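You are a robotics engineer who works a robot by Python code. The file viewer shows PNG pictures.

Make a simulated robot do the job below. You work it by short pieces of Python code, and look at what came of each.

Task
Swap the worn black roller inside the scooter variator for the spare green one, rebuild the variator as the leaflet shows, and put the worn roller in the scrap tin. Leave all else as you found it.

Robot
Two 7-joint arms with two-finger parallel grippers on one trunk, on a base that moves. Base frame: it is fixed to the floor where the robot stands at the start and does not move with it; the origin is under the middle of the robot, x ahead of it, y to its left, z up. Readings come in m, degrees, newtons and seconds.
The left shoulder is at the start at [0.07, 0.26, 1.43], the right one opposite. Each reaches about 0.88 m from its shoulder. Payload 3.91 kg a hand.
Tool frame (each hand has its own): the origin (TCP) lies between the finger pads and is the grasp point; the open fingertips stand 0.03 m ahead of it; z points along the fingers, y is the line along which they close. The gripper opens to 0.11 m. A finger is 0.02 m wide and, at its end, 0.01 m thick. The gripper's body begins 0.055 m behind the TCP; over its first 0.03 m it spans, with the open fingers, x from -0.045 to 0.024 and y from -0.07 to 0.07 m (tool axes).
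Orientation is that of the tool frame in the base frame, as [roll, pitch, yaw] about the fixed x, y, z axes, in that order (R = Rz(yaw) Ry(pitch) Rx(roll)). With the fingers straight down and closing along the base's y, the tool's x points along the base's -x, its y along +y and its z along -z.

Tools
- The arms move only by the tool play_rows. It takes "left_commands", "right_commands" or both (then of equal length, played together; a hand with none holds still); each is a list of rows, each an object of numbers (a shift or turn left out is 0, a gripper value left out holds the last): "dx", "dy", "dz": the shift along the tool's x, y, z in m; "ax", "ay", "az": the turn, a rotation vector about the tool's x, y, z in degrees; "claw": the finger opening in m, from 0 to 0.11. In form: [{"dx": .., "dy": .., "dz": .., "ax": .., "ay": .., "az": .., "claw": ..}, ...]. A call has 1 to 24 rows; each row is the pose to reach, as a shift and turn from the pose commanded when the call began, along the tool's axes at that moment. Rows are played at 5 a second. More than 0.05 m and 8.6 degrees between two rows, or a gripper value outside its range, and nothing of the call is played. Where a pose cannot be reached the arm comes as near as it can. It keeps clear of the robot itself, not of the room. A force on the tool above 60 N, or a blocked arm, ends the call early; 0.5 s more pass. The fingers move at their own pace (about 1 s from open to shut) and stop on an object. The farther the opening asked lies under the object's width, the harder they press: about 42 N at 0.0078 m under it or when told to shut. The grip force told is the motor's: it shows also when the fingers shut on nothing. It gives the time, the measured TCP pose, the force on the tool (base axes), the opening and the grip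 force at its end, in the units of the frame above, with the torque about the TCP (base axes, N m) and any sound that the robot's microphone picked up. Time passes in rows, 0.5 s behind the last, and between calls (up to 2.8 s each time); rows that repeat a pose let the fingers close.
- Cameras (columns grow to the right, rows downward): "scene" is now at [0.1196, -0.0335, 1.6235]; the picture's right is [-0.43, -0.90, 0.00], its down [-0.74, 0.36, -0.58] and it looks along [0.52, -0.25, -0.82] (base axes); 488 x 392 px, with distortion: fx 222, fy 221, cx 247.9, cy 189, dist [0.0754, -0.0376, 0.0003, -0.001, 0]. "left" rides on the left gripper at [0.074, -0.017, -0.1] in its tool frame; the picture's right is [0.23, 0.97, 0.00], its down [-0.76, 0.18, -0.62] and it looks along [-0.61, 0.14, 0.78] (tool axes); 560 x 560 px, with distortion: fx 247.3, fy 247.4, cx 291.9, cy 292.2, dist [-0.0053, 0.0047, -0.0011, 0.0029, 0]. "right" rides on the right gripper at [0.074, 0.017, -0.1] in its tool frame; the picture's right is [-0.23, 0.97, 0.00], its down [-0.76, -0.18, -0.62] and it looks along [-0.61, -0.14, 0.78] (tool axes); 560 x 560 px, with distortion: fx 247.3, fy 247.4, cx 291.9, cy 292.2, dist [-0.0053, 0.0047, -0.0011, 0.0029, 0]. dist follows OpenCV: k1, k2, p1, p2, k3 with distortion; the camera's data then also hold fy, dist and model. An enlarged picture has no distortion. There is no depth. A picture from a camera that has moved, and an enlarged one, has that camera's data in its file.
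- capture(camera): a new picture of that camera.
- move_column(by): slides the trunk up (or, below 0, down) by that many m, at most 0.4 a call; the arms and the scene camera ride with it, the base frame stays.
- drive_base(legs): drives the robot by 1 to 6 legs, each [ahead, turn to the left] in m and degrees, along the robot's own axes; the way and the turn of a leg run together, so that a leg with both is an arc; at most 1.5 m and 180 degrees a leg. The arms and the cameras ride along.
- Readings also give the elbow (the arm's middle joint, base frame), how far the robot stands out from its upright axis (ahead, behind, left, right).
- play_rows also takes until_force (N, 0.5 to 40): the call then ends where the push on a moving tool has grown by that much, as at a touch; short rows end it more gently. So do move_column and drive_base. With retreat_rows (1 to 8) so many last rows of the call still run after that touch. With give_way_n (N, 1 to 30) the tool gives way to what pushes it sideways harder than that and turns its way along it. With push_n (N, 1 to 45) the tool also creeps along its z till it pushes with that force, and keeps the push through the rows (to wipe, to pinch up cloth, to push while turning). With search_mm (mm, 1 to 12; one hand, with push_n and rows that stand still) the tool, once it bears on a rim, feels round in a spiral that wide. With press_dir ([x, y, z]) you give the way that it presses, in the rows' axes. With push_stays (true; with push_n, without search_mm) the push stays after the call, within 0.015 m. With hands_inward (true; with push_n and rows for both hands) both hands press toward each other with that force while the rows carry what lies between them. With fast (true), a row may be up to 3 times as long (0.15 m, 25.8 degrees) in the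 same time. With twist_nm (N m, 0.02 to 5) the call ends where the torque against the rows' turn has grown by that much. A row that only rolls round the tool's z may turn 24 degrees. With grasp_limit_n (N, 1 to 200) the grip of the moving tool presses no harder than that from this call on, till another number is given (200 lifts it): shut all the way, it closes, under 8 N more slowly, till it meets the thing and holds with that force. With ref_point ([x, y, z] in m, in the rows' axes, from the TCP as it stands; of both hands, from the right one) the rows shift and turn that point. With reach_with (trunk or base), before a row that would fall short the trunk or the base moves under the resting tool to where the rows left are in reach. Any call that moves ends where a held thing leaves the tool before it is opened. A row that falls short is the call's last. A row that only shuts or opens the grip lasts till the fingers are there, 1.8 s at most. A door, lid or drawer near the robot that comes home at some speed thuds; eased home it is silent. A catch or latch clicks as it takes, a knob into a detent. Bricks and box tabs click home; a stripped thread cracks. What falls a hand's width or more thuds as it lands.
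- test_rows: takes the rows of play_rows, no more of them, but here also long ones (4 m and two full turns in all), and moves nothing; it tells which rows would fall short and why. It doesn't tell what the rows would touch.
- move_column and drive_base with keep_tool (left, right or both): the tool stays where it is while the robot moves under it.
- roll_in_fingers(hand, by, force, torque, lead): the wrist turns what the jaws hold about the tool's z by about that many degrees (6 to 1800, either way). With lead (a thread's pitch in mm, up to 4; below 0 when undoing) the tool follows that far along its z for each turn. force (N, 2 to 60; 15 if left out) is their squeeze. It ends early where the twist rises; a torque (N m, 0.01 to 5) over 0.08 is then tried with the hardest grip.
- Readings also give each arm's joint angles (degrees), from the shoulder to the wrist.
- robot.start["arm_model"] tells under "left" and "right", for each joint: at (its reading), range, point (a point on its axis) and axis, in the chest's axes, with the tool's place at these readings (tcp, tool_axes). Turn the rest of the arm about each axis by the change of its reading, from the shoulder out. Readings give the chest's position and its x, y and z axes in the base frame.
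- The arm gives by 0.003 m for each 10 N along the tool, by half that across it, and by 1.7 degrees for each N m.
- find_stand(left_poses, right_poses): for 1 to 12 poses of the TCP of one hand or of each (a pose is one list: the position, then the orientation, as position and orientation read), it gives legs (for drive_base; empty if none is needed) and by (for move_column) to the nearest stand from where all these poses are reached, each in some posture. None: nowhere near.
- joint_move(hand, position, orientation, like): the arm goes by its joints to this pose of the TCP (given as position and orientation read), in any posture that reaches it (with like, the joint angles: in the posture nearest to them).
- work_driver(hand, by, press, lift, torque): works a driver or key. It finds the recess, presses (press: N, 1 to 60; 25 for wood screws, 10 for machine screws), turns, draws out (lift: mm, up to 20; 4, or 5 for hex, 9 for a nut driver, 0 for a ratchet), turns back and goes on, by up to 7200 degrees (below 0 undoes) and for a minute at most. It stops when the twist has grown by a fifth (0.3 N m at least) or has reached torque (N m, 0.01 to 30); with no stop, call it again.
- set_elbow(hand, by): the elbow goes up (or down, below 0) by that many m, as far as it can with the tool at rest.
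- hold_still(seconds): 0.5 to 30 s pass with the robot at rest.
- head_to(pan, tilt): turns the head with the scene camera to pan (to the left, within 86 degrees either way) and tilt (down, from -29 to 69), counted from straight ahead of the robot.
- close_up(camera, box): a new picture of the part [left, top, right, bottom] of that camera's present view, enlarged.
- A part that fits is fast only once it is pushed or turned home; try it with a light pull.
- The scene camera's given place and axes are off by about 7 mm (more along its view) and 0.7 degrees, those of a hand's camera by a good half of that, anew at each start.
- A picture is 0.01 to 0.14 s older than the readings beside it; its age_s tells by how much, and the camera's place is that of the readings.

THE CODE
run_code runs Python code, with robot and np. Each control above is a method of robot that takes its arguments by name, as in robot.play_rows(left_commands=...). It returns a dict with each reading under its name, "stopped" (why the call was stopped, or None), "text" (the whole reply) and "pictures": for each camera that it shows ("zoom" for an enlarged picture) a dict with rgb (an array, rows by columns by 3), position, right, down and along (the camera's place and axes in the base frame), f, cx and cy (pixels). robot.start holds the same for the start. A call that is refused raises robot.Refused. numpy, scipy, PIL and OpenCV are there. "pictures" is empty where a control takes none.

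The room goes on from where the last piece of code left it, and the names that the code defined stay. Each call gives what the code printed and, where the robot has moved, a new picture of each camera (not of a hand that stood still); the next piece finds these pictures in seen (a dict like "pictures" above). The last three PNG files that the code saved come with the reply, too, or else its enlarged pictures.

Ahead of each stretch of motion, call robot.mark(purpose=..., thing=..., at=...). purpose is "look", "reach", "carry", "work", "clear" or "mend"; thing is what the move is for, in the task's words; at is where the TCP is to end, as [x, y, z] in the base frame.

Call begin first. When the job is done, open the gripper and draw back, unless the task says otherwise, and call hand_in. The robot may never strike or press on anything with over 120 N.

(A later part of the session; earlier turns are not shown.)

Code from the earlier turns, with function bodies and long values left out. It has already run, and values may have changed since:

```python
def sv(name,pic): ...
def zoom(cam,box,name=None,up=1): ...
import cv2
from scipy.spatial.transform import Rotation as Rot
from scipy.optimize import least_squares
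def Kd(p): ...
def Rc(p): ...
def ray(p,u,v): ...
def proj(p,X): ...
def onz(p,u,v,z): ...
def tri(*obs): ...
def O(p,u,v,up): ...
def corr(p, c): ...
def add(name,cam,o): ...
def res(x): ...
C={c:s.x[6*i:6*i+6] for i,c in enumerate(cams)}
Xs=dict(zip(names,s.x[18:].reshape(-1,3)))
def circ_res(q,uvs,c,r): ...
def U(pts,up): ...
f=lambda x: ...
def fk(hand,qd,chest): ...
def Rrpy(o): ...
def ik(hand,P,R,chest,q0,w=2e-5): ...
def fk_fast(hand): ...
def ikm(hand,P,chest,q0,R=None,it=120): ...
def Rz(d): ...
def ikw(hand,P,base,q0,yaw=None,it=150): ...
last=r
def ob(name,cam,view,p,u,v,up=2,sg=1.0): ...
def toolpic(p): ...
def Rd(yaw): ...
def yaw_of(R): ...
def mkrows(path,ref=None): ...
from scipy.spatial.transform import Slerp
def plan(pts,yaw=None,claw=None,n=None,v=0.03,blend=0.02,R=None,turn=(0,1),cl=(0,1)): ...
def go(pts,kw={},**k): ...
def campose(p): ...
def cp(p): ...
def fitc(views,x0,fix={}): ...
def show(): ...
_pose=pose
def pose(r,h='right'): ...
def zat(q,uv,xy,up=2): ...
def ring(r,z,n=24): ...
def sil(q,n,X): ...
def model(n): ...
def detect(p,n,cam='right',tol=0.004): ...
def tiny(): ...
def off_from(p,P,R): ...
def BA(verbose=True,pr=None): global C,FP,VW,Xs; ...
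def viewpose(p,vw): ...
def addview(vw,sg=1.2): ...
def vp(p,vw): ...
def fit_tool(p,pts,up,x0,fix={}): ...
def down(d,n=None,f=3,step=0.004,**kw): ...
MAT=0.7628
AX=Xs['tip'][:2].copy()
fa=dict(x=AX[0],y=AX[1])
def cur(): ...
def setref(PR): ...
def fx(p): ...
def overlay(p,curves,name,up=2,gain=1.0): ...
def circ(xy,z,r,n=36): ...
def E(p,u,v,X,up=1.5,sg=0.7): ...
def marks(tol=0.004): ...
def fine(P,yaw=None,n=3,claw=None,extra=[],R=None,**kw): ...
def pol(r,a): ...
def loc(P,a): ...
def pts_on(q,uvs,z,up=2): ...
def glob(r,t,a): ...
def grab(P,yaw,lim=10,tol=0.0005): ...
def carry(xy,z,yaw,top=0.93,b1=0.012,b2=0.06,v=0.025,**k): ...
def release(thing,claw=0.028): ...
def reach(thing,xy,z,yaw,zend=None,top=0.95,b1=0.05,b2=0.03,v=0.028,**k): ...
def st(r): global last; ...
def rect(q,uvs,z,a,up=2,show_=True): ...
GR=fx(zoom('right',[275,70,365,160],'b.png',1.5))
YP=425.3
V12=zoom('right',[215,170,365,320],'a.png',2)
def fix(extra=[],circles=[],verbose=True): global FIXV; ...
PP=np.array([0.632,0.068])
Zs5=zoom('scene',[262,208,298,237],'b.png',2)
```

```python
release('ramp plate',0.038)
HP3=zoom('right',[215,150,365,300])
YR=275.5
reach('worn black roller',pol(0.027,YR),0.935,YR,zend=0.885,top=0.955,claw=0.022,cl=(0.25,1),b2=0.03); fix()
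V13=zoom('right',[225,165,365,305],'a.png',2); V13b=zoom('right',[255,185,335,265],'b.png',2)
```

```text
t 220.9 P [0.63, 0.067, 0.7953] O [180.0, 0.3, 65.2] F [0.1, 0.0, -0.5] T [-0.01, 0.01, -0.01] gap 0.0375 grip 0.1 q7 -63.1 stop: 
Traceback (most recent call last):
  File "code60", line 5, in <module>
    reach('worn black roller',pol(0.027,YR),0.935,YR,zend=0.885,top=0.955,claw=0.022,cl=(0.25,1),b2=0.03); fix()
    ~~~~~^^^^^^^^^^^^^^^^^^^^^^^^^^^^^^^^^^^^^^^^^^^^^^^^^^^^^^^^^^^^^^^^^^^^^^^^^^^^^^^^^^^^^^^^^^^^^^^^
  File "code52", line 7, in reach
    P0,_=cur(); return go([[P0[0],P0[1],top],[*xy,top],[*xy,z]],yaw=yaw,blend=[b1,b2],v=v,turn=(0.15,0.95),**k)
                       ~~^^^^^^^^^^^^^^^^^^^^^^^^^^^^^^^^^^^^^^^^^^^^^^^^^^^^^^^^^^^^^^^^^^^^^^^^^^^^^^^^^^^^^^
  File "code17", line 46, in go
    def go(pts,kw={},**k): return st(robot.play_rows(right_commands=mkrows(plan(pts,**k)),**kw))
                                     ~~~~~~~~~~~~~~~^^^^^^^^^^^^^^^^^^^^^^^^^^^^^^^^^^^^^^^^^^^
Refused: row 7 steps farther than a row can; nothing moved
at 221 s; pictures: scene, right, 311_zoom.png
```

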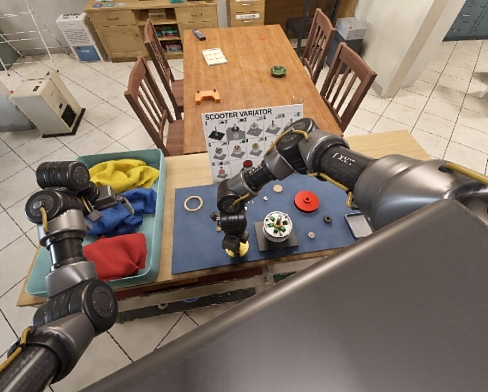

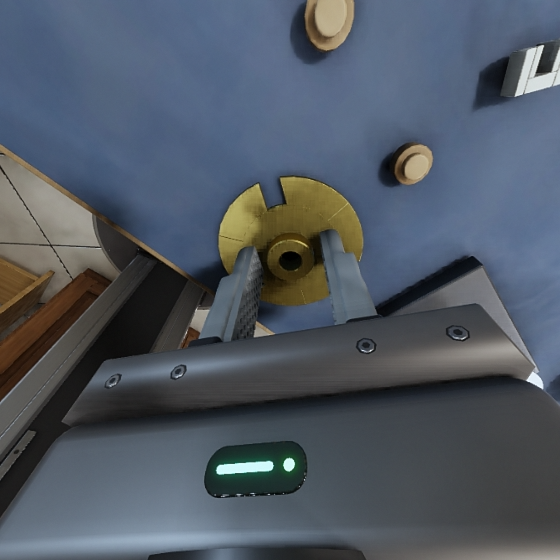

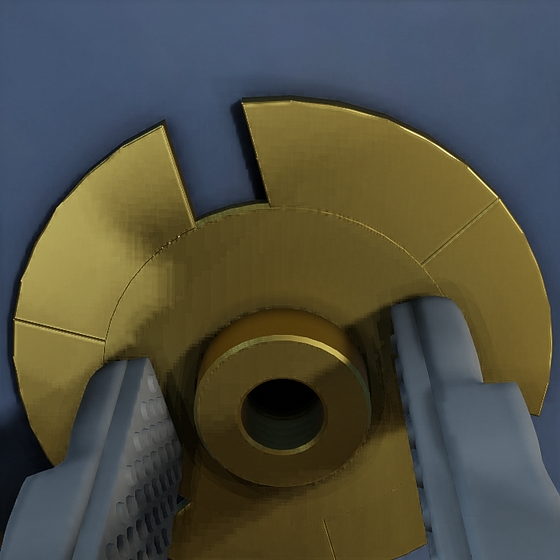

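```python
_plan=plan
def plan(pts,yaw=None,claw=None,n=None,v=0.03,blend=0.02,R=None,turn=(0,1),cl=(0,1)):
    path=_plan(pts,yaw=yaw,claw=claw,n=n,v=v,blend=blend,R=R,turn=turn,cl=cl)
    R0=cur()[1]; Rs=[R0]+[p[1] for p in path]
    if max(np.degrees(Rot.from_matrix(a.T@b).magnitude()) for a,b in zip(Rs,Rs[1:]))>8.3:
        sl=Slerp([0,1],Rot.from_matrix([R0,Rs[-1]])); m=len(path); i0=3; w=np.ones(m-i0); w[0]=w[-1]=0.5
        w=np.r_[np.zeros(i0),np.cumsum(w)/w.sum()].clip(0,1)
        path=[(p[0],sl(x).as_matrix(),p[2]) for p,x in zip(path,w)]
    return path
reach('worn black roller',pol(0.027,YR),0.935,YR,zend=0.885,top=0.955,claw=0.022,cl=(0.25,1),b2=0.03); fix()
V13=zoom('right',[225,165,365,305],'a.png',2); V13b=zoom('right',[255,185,335,265],'b.png',2)
```

```text
t 226.1 P [0.6686, -0.1109, 0.9344] O [-179.8, -0.3, -84.4] F [-0.6, 0.1, -1.0] T [0.0, -0.02, -0.01] gap 0.0217 grip 0.0 q7 82.3 stop: 
  fix [ 0.6689 -0.1107  0.9349] [-179.88   -0.3   -84.38] ['b2', 'b3', 'b4', 'b5', 'b6', 'b9', 'b10', 'b11', 'b12', 'pegL2', 'disc'] cost 1.2
at 226 s; pictures: scene, right, a.png, b.png
```

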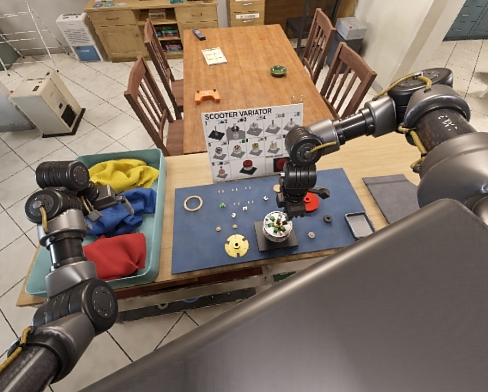

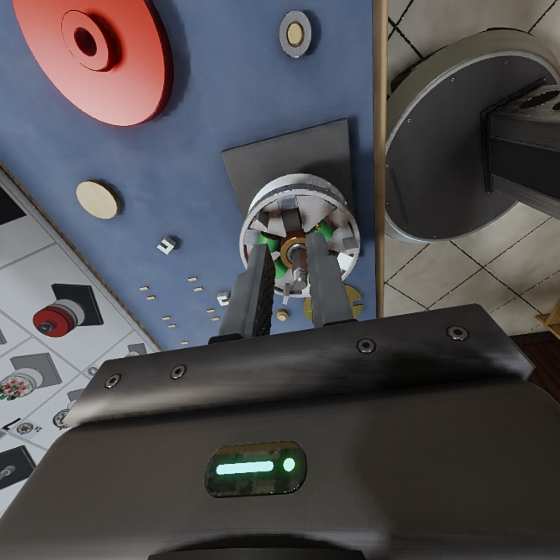

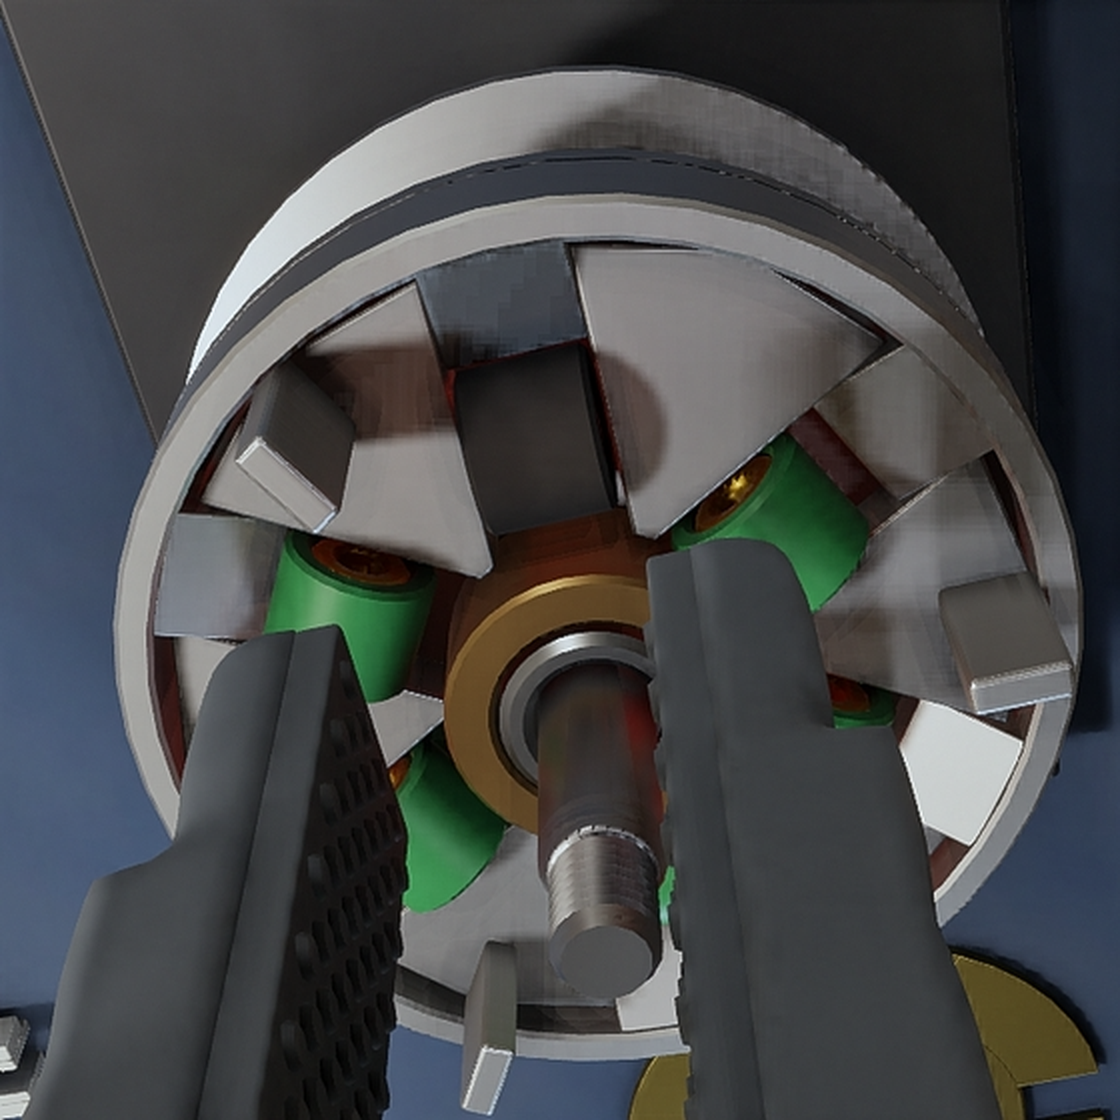

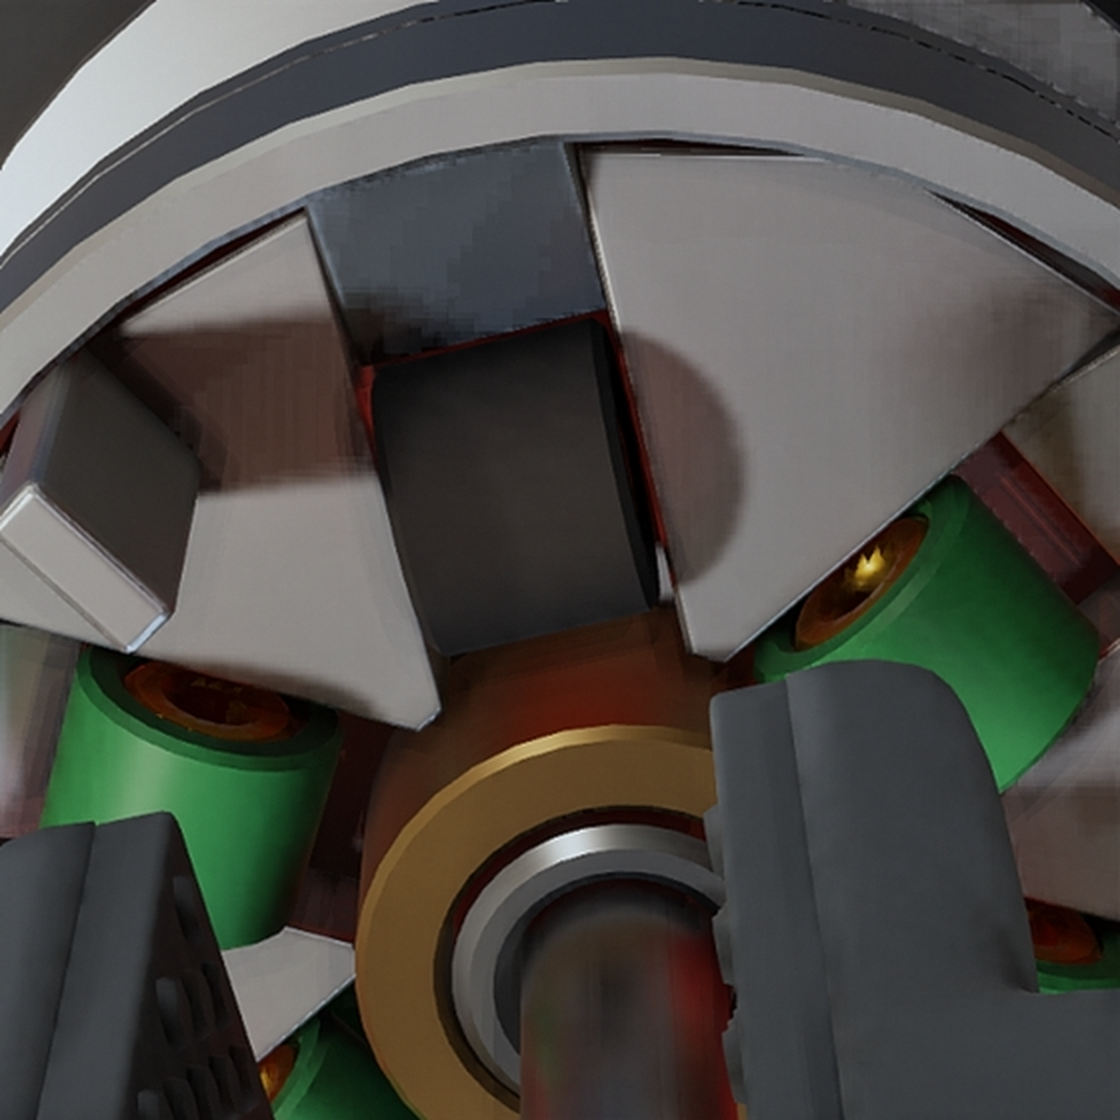

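```python
fix([E(V13,604,961,Xs['tip'],2)])
qa,qb=fx(V13),fx(V13b)
qs=corr(Zs5,C['scene']); d=Xs['tip']-onz(qs,*U([(470,260)],2)[0],Xs['tip'][2]); qs['position']=qs['position']+d
def L(P): return (loc(P,YR)*1000).round(1)
for nm,a,b in [('deck outer corner',(572,248),(765,441)),('deck outer corner2',(883,343),(714,640)),('ramp top 335',(156,635),(469,131)),('deck 35',(444,720),(358,305))]:
    X,e=tri(O(cp(qa),*a,2),O(qs,*b,2)); print(nm,L(X),e)
c=pts_on(qa,[(317,532),(338,512),(258,436),(236,460)],0.874); print('rib',[L(p) for p in c]); print('rib foot',zat(cp(qa),(355,430),c[1]))
print('hub top',fitc([(qa,[(595,586),(500,616),(452,700),(480,790),(530,826)],2),],[*AX,0.86,0.016],fa))
print('hub top',fitc([(qa,[(595,586),(500,616),(452,700),(480,790),(530,826)],2),],[*AX,0.86,0.016],dict(fa,r=0.0155)))
o=[ray(qs,*uv) for uv in U([(315,400),(551,400),(432,516)],2)]
for z in (0.858,0.86,0.862): P=[a+b*(z-a[2])/b[2] for a,b in o]; print(z,[round(float(np.linalg.norm(p[:2]-AX)),4) for p in P])
print('bush top',fitc([(qa,[(598,647),(510,720),(535,668),(525,765)],2),],[*AX,0.86,0.009],fa))
# cylinders from their two outline lines
def cyl(views,x0,R=None):
    # x: centre(3), heading of axis, radius ; views: (pic,[(uv on outline)],up)
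    def f(x):
        a=np.array([np.cos(x[3]),np.sin(x[3]),0]); r=[]
        for q,pts,up in views:
            for uv in U(pts,up):
                o,dv=ray(q,*uv); nrm=np.cross(dv,a); r.append(abs((x[:3]-o)@nrm)/np.linalg.norm(nrm)-x[4])
        r.append(((x[:3]-x0[:3])@a)); 
        if R: r.append((x[4]-R)*10)
        return r
    return least_squares(f,x0,x_scale=[1e-3,1e-3,1e-3,1e-2,1e-3])
def circpts(c,a,R,n=72):
    a=np.array(a); u=np.array([0,0,1.]); w=np.cross(a,u); th=np.linspace(0,2*np.pi,n,endpoint=False)
    return c+R*(np.outer(np.cos(th),u)+np.outer(np.sin(th),w))
for R in (0.008,0.009,0.010):
    s=cyl([(cp(GR),[(222,432),(416,215),(440,727),(634,537)],1.5)],np.array([0.808,0.122,MAT+R,np.radians(5.3),R]),R); print(R,s.x,np.degrees(s.x[3]),s.x[2]-R)
```

```text
fix [ 0.6687 -0.1104  0.9352] [-179.89   -0.34  -84.42] ['b2', 'b3', 'b4', 'b5', 'b6', 'b9', 'b10', 'b11', 'b12', 'pegL2', 'disc'] cost 2.3
deck outer corner [ 43.8  -7.4 853.1] [0.0003, 0.0003]
deck outer corner2 [ 29.4 -34.  854.2] [0.0004, 0.0004]
ramp top 335 [ 16.   42.6 855.5] [0.0001, 0.0001]
deck 35 [ -3.5  19.  851.5] [0.0022, 0.0022]
rib [array([ 31.,  19., 874.]), array([ 32.4,  16.7, 874. ]), array([ 40.6,  21.4, 874. ]), array([ 39. ,  23.9, 874. ])]
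rib foot 0.8553969900591583
hub top (array([ 0.6653, -0.0837,  0.8615,  0.0147]), 8e-05)
hub top (array([ 0.6653, -0.0837,  0.8614,  0.0155]), 0.00076)
0.858 [0.0152, 0.0164, 0.0136]
0.86 [0.0153, 0.0159, 0.0146]
0.862 [0.0155, 0.0155, 0.0156]
bush top (array([ 0.6653, -0.0837,  0.8626,  0.0087]), 6e-05)
0.008 [0.8082 0.1196 0.77   0.0859 0.008 ] 4.923530937459741 0.7619925926408019
0.009 [0.8084 0.1176 0.7538 0.0859 0.009 ] 4.923530915684132 0.744814127772582
0.01 [0.8086 0.1156 0.7376 0.0859 0.01  ] 4.923530920419056 0.7276356630783342
at 226 s; pictures: none, as the robot has not moved
```

```python
s=cyl([(cp(qb),[(385,373),(590,322),(450,654),(645,607)],2),(qs,[(555,385),(574,455),(668,352),(690,425)],2)],np.array([*pol(0.025,YR),0.854,np.radians(YR+90),0.008]),0.008); print(L(s.x[:3]),np.degrees(s.x[3])-90,s.fun)
def roller(c,ang,Ln=0.013):
    a=np.array([np.cos(np.radians(ang)),np.sin(np.radians(ang)),0]); return [circpts(np.array(c)+sg*a*Ln/2,a,0.0073,36) for sg in (-1,1)]
cs=roller([*glob(0.0245,0.0002,YR),0.854],YR+90)+roller([*pol(0.0245,YR+60),0.854],YR+150)+roller([*pol(0.0245,YR-60),0.854],YR+30)
overlay(qb,cs,'a.png',2,1.5)
overlay(GR,roller([0.8082,0.1196,0.770],5),'b.png',1.5)
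```

```text
[ 26.6   0.  853.3] 276.29829852088267 [-0.0003 -0.0002 -0.0002 -0.0003 -0.0003 -0.0001 -0.0001 -0.0002 -0.     -0.0002]
at 226 s; pictures: a.png, b.png
```

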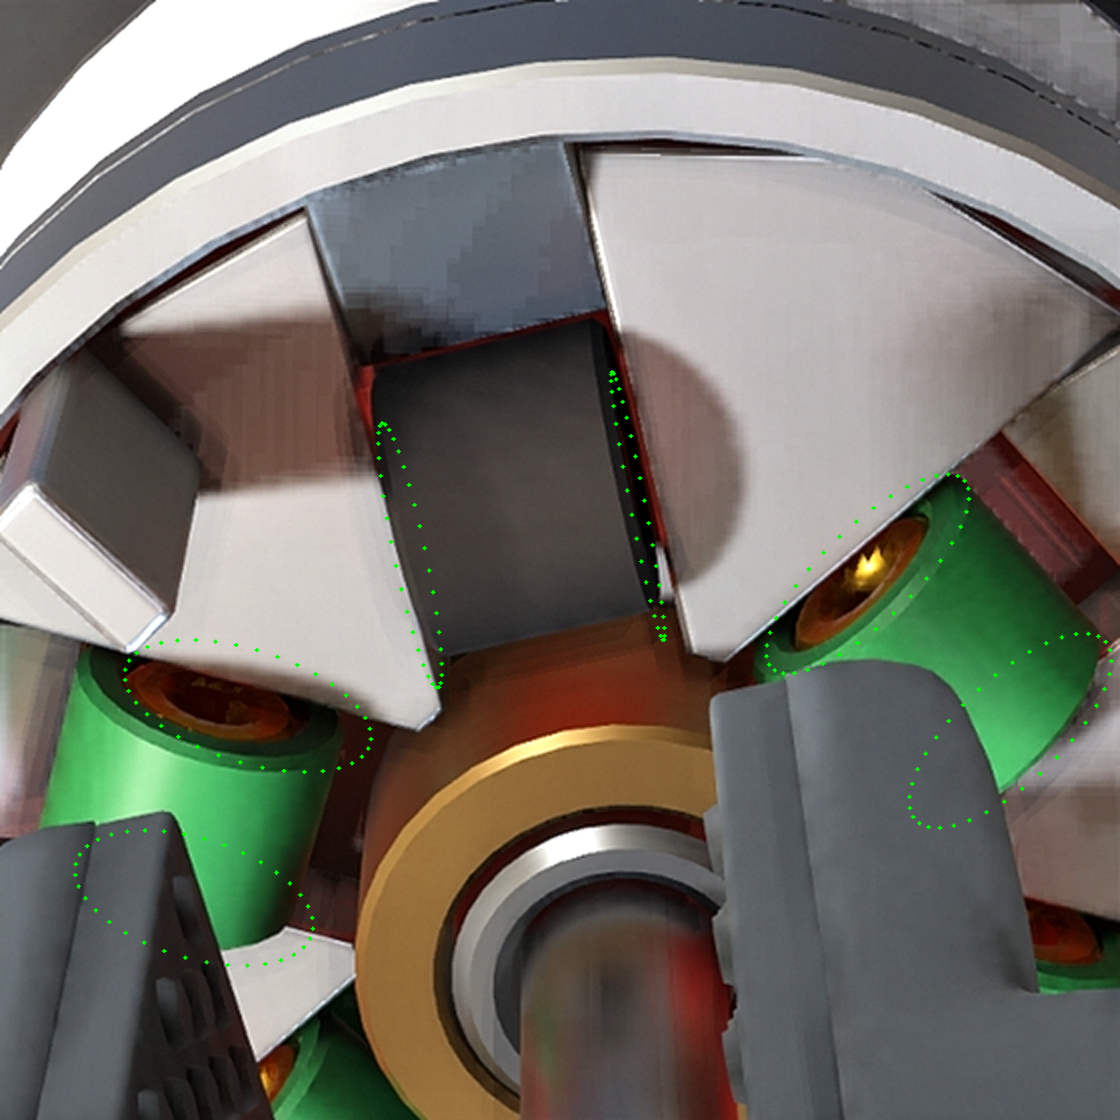

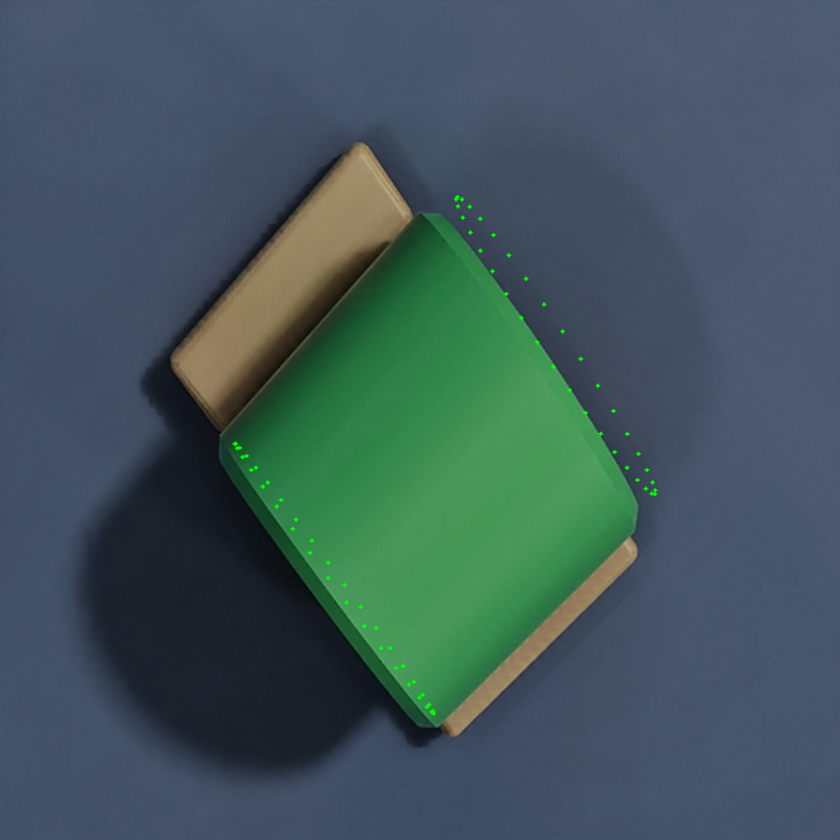

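```python
def onplane(q,uv,k,val,up=2):
    o,r=ray(q,*U([uv],up)[0]); return o+r*(val-o[k])/r[k]
q=cp(toolpic(V13b))
for uv in [(710,697),(787,679),(800,670),(860,659),(920,668),(955,690),(985,760),(1005,830),(1036,990),(1119,988),(830,1119),(735,1100)]:
    P=onplane(q,uv,0,0.0098); print(uv,((P-[0,0.011,0])*1000).round(1))
print()
q=cp(toolpic(V13))
for uv in [(647,558),(690,548),(740,538),(785,555),(808,610),(833,727),(893,725),(915,820),(938,925),(1000,1119)]:
    P=onplane(q,uv,0,0.0098); print(uv,((P-[0,0.011,0])*1000).round(1))
print()
for uv in [(339,624),(296,631),(250,640),(220,660),(200,720),(170,850),(92,882),(55,1050)]:
    P=onplane(q,uv,0,0.0098); print(uv,((P+[0,0.011,0])*1000).round(1))
Z1=zoom('scene',[283,192,313,216],'a.png',2); Z2=zoom('right',[295,222,365,322],'b.png',1.5)
```

```text
(710, 697) [ 9.8  0.7 29.8]
(787, 679) [ 9.8  3.9 29.9]
(800, 670) [ 9.8  4.5 30.5]
(860, 659) [ 9.8  7.  30.3]
(920, 668) [ 9.8  9.3 28.4]
(955, 690) [ 9.8 10.5 25.8]
(985, 760) [ 9.8 11.1 19.5]
(1005, 830) [ 9.8 11.2 13.7]
(1036, 990) [ 9.8 11.   2.1]
(1119, 988) [ 9.8 13.8  1.2]
(830, 1119) [ 9.8  3.4 -3.5]
(735, 1100) [ 9.8  0.2 -1.2]

(647, 558) [ 9.8  0.7 29.9]
(690, 548) [ 9.8  3.9 30.1]
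(740, 538) [ 9.8  7.5 30. ]
(785, 555) [ 9.8 10.4 25.9]
(808, 610) [ 9.8 11.1 17.3]
(833, 727) [ 9.8 11.   2.1]
(893, 725) [ 9.8 14.5  1. ]
(915, 820) [ 9.8 14.3 -9.4]
(938, 925) [  9.8  14.1 -19.2]
(1000, 1119) [  9.8  14.5 -34.5]

(339, 624) [ 9.8 -0.6 29.7]
(296, 631) [ 9.8 -3.9 30.1]
(250, 640) [ 9.8 -7.5 30.2]
(220, 660) [ 9.8 -9.6 28. ]
(200, 720) [ 9.8 -9.9 19.4]
(170, 850) [ 9.8 -9.6  2.9]
(92, 882) [  9.8 -14.6   0.9]
(55, 1050) [  9.8 -13.6 -16.1]
at 226 s; pictures: a.png, b.png
```

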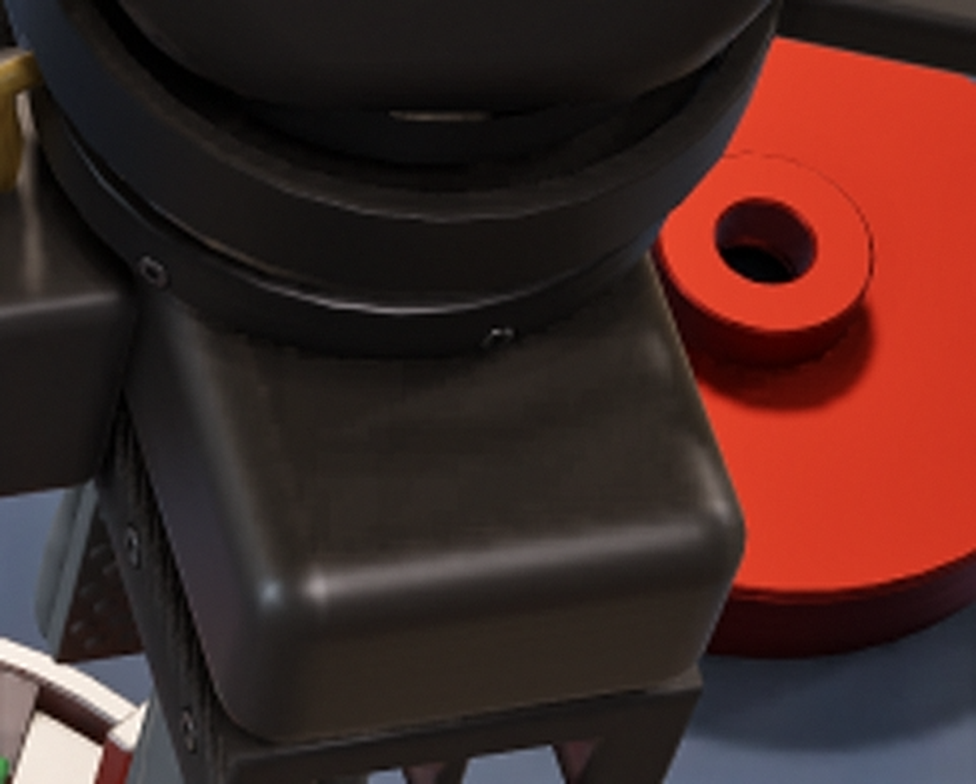

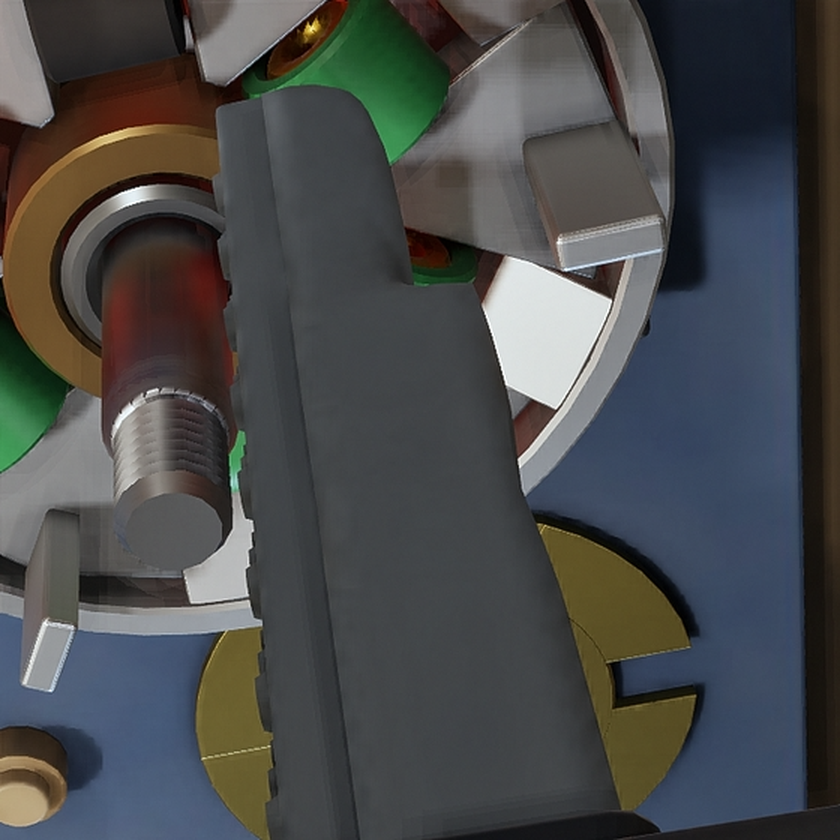

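```python
def rolsil(q,c,ang,Ln,R=0.008,ch=0.0008):
    a=np.array([np.cos(np.radians(ang)),np.sin(np.radians(ang)),0])
    P=np.vstack([circpts(np.array(c)+sg*a*l,a,rr,90) for sg in (-1,1) for l,rr in ((Ln/2,R-ch),(Ln/2-ch,R))])
    return cv2.convexHull(proj(q,P).astype(np.float32))
def fitroller(views,x0,fixz=None,fixL=None):
    def f(x):
        r=[]
        for q,pts,up in views:
            h=rolsil(q,x[:3],x[3],x[4]); r+=[cv2.pointPolygonTest(h,(float(u),float(v)),True) for u,v in U(pts,up)]
        if fixz: r.append((x[2]-fixz)/0.0002)
        if fixL: r.append((x[4]-fixL)/0.00005)
        return np.array(r)
    x0=np.array(x0,float); sc=np.array([1e-3,1e-3,1e-3,2,1e-3])
    s=least_squares(lambda y:f(x0+(y-10)*sc),np.full(5,10.),diff_step=2e-3); return x0+(s.x-10)*sc,round(float(np.sqrt(np.mean(s.fun**2))),2)
g,e=fitroller([(cp(GR),[(222,432),(320,325),(416,215),(440,213),(510,305),(570,400),(637,505),(634,535),(540,630),(440,726),(420,725),(320,603),(270,535),(219,462)],1.5)],[0.8072,0.1195,0.7705,5,0.013]); print('green',g,e); GREEN=g
b,e=fitroller([(cp(qb),[(385,373),(490,346),(590,322),(603,327),(632,440),(657,590),(648,607),(550,630),(452,654),(437,648),(410,580),(386,490),(373,395)],2)],[*glob(0.0266,0.0004,YR),0.8535,YR+90,0.0128],fixz=0.8537); print('black',L(b[:3]),b[3]-90,b[4],e); BLACK=b
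print('+t wall',[L(p) for p in pts_on(qb,[(307,209),(441,710)],0.854)],'-t wall',[L(p) for p in pts_on(qb,[(577,148),(690,650)],0.854)])
print('rib',[L(p) for p in pts_on(qb,[(131,654),(172,617),(34,483)],0.874)])
tiny()
```

```text
green [0.8072 0.1196 0.7707 5.257  0.0128] 1.41
black [ 26.8  -0.  853.6] 276.47041179211527 0.012564716020248808 1.16
+t wall [array([ 44.3,   7.4, 854. ]), array([ 15.1,   7.2, 854. ])] -t wall [array([ 44.2,  -7.1, 854. ]), array([ 15.5,  -7.5, 854. ])]
rib [array([ 30.8,  19.2, 874. ]), array([ 32.3,  16.6, 874. ]), array([ 40.5,  21.2, 874. ])]
at 226 s; pictures: none.png
```

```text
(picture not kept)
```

```python
GB=glob(0.0305,-0.0017,YR); YB=YR-5
go([[*GB,0.9075]],yaw=YB,claw=0.0165,v=0.012); P,R=fix(); print(L(P))
V14=zoom('right',[250,200,340,290],'a.png',2)
```

```text
t 227.5 P [0.666, -0.1153, 0.908] O [-180.0, 0.1, -89.4] F [0.5, -0.8, 0.6] T [0.0, 0.03, 0.01] gap 0.0162 grip 0.0 q7 82.6 stop: 
  fix [ 0.6665 -0.1149  0.9079] [-179.99    0.07  -89.39] ['b3', 'b4', 'b5', 'b6', 'b10', 'b11', 'b12', 'disc'] cost 0.5
[ 31.2  -1.7 907.9]
at 228 s; pictures: scene, right, a.png
```

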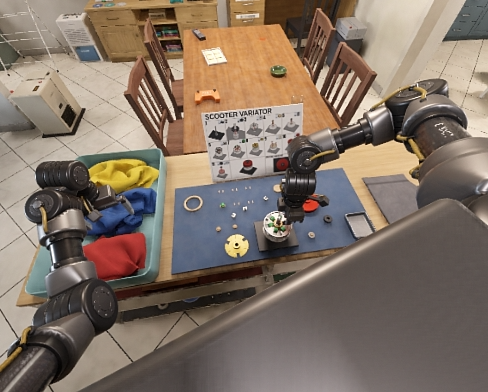

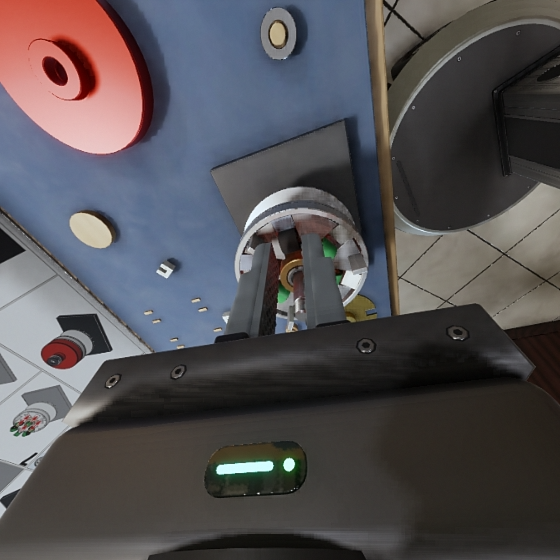

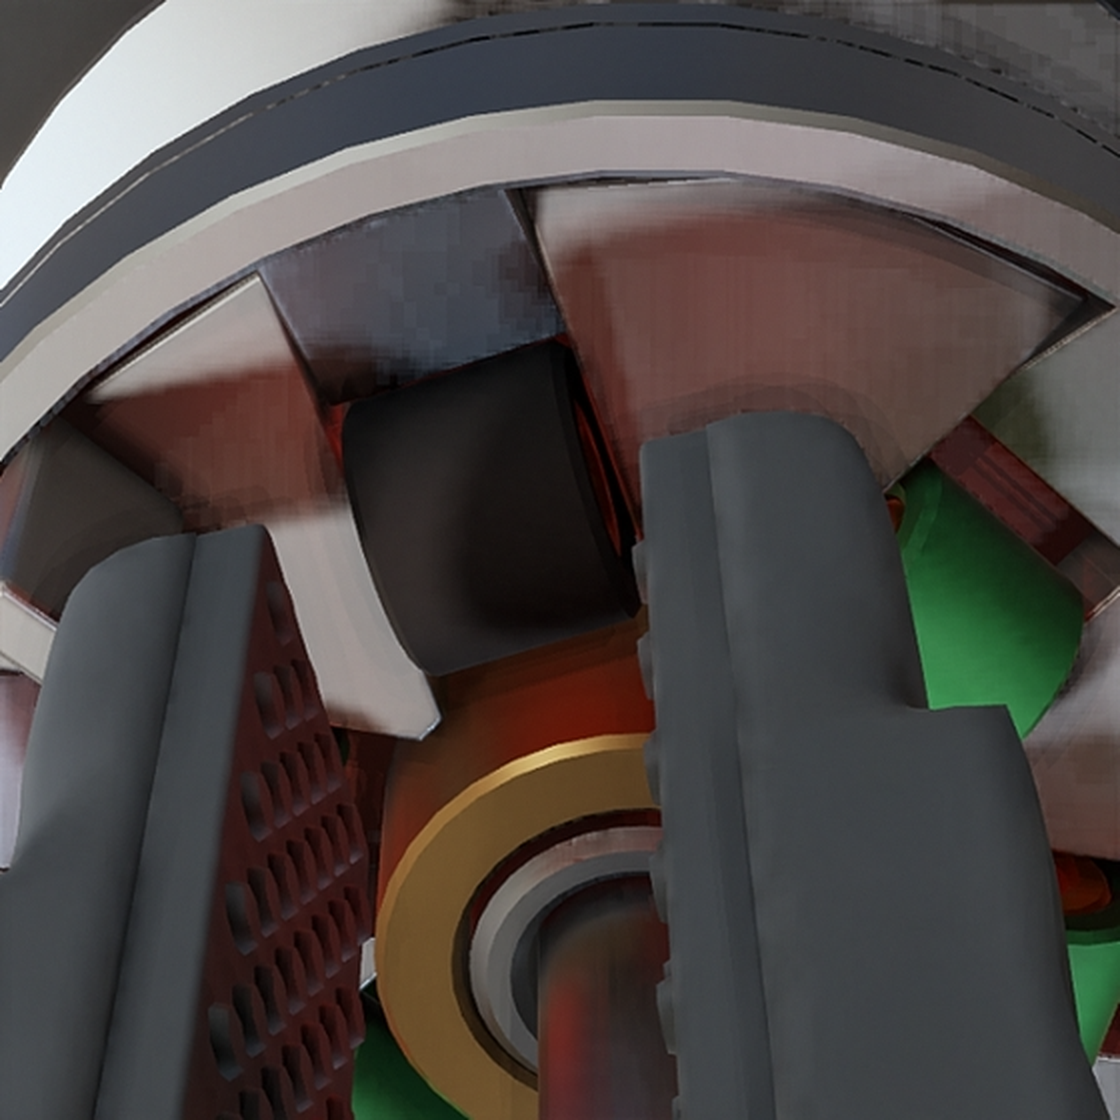

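```python
def G3(r,t,z): return np.array([*glob(r/1000,t/1000,YR),z/1000])
PK=[G3(44.3,7.4,854),G3(15.1,7.2,854),G3(44.2,-7.1,854)]
P,R=fix([E(V14,259,271,PK[0],2,1.5),E(V14,442,718,PK[1],2,1.5),E(V14,521,191,PK[2],2,1.5)],[(V14,[(620,749),(480,800),(410,880),(388,960),(420,1070)],2,AX,0.8615,0.0147)]); print(L(P))
q=cp(toolpic(V14)); print('pads',[ (onplane(q,uv,0,0.0098)*1000).round(1) for uv in [(264,523),(640,445)]])
tgt=np.array([*GB,0.8857]); path=[]
for i,z in enumerate([0.9065,0.905,0.903,0.901,0.898,0.895,0.893,0.891,0.889,0.887,0.8857]):
    w=min(1,(i+1)/2); path.append((np.r_[P[:2]+(GB-P[:2])*w,z],Rd(YB),None))
st(robot.play_rows(right_commands=mkrows(path),until_force=4)); P,R=fix(); print(L(P))
V15=zoom('right',[250,205,340,295],'a.png',2)
```

```text
fix [ 0.6666 -0.1147  0.9079] [-180.      0.06  -89.41] ['b3', 'b4', 'b5', 'b6', 'b10', 'b11', 'b12', 'disc'] cost 3.7
[ 31.   -1.7 907.9]
pads [array([ 9.8, -9.1, 29.9]), array([ 9.8,  9.2, 29.7])]
t 229.1 P [0.667, -0.1147, 0.9021] O [-180.0, 0.1, -89.4] F [0.8, -0.4, 0.0] T [-0.02, -0.04, -0.01] gap 0.0162 grip 0.1 q7 82.2 stop: stopped in row 5 (right hand): the force on the tool changed by as much as was asked; the 
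  fix [ 0.6666 -0.1138  0.9031] [-179.96    0.07  -89.35] ['b4', 'b5', 'b6', 'b10', 'b11', 'b12', 'disc'] cost 0.4
[ 30.1  -1.6 903.1]
at 229 s; pictures: scene, right, a.png
```

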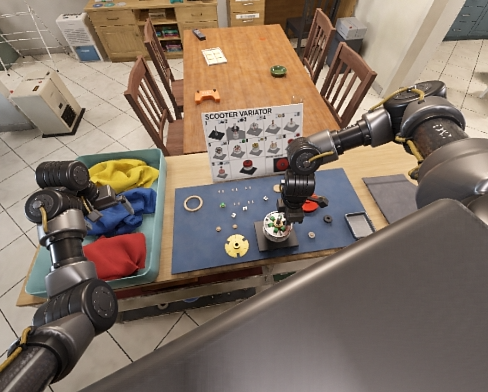

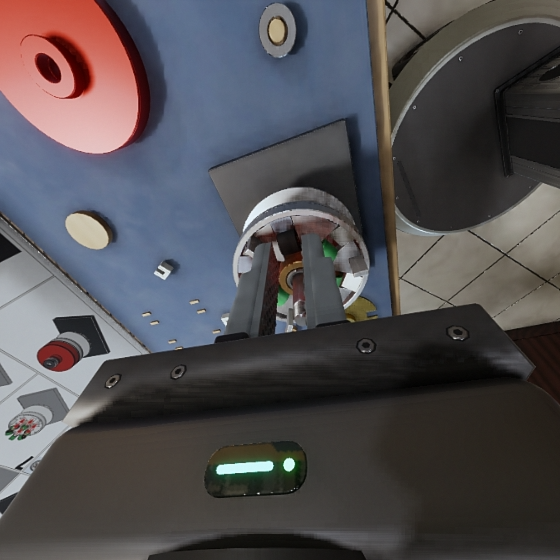

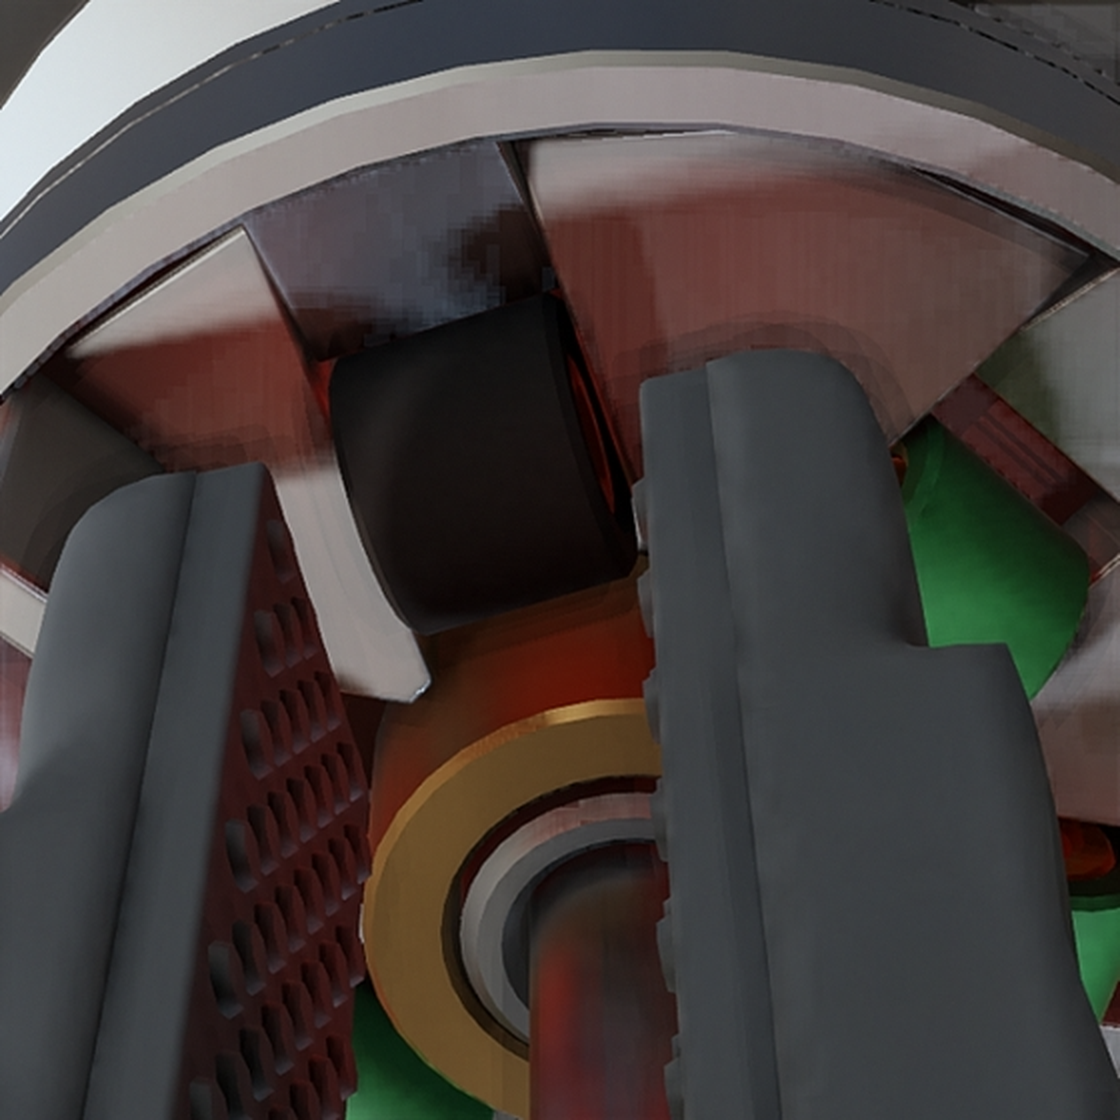

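```python
P,R=fix([E(V15,244,226,PK[0],2,1.5),E(V15,432,683,PK[1],2,1.5),E(V15,513,143,PK[2],2,1.5)],[(V15,[(615,714),(470,768),(400,850),(377,930),(410,1040)],2,AX,0.8615,0.0147)]); print(L(P))
print('rib edge',[L(p) for p in pts_on(fx(V15),[(0,568),(45,598),(0,630),(30,655)],0.874)])
Z1=zoom('scene',[272,200,308,229],'a.png',2)
```

```text
fix [ 0.6664 -0.1136  0.9033] [-179.96    0.06  -89.38] ['b4', 'b5', 'b6', 'b10', 'b11', 'b12', 'disc'] cost 4.0
[ 29.9  -1.8 903.3]
rib edge [array([ 39.2,  20.6, 874. ]), array([ 37. ,  19.2, 874. ]), array([ 36.1,  22. , 874. ]), array([ 34.3,  21.2, 874. ])]
at 229 s; pictures: a.png
```

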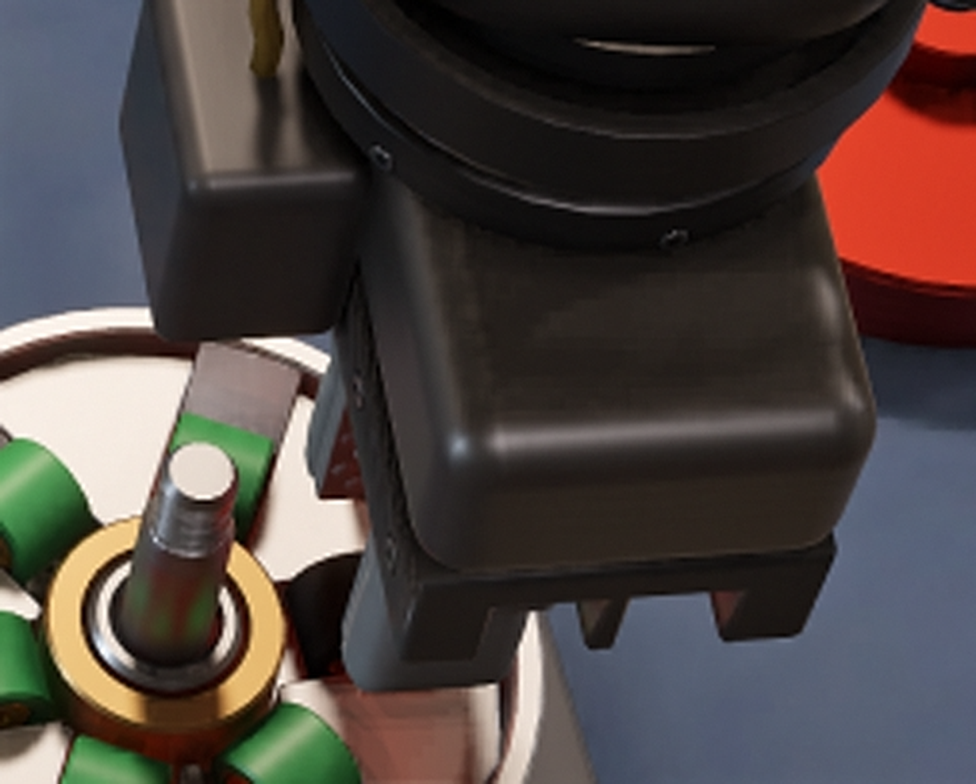

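```python
GB=glob(0.0303,-0.0024,YR); YB=YR-6.5
path=[]
for i,z in enumerate([0.9038,0.9033,0.902,0.900,0.898,0.895,0.893,0.8915,0.890,0.8885,0.887,0.8857]):
    path.append((np.r_[GB,z],Rd(YB),None))
st(robot.play_rows(right_commands=mkrows(path),until_force=5)); P,R=fix(); print(L(P))
V16=zoom('right',[250,205,340,295],'a.png',2)
```

```text
t 231.9 P [0.6655, -0.1143, 0.8899] O [-179.9, -0.1, -90.9] F [0.5, -0.4, 0.2] T [-0.02, -0.01, 0.0] gap 0.0162 grip 0.1 q7 82.0 stop: stopped in row 12 (right hand): the force on the tool changed by as much as was asked; the
  fix [ 0.6656 -0.1144  0.8894] [-179.97   -0.1   -90.89] ['b5', 'b6', 'b11', 'b12', 'disc'] cost 0.3
[ 30.6  -2.6 889.4]
at 232 s; pictures: scene, right, a.png
```

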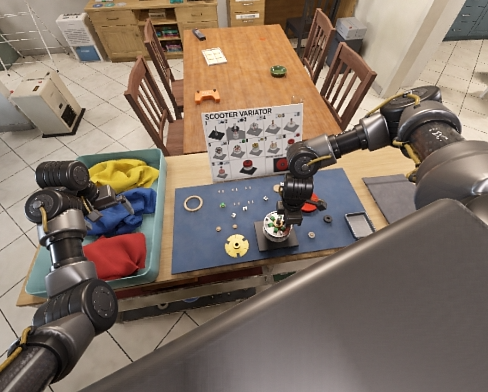

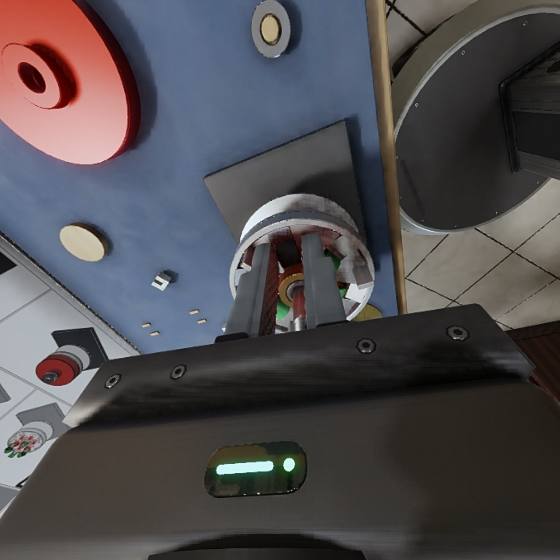

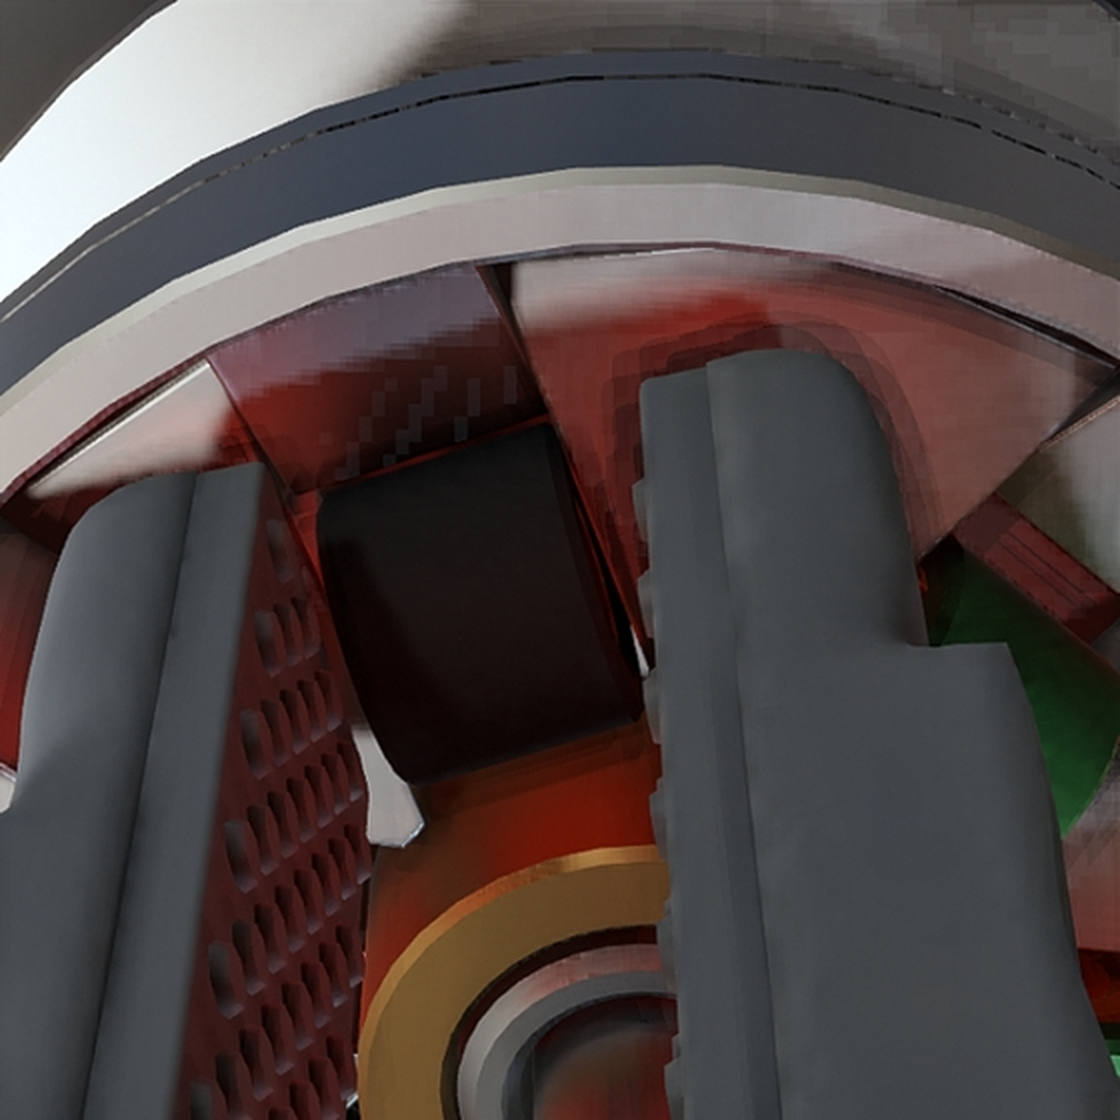

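```python
P,R=fix([E(V16,207,357,PK[0],2,2),E(V16,426,827,PK[1],2,2)],[(V16,[(630,862),(470,915),(395,1000),(370,1090)],2,AX,0.8615,0.0147)]); print(L(P))
GB=glob(0.032,-0.0025,YR); YB=YR-3.5
path=[(np.r_[GB,z],Rd(YB),None) for z in [0.8898,0.8893,0.8883,0.8873,0.8863,0.8857]]
st(robot.play_rows(right_commands=mkrows(path),until_force=5)); P,R=fix(); print(L(P))
V17=zoom('right',[250,205,340,295],'a.png',1.5)
```

```text
fix [ 0.6657 -0.1139  0.8896] [179.98  -0.13 -90.96] ['b5', 'b6', 'b11', 'b12', 'disc'] cost 3.7
[ 30.1  -2.4 889.6]
t 233.3 P [0.6672, -0.1151, 0.8859] O [179.8, -0.1, -88.2] F [-0.2, 0.6, 0.9] T [0.01, 0.0, 0.02] gap 0.0162 grip 0.1 q7 78.6 stop: 
  fix [ 0.6666 -0.1158  0.8863] [179.85  -0.15 -88.16] ['b5', 'b6', 'b10', 'b11', 'b12', 'disc'] cost 1.4
[ 32.1  -1.8 886.3]
at 233 s; pictures: scene, right, a.png
```

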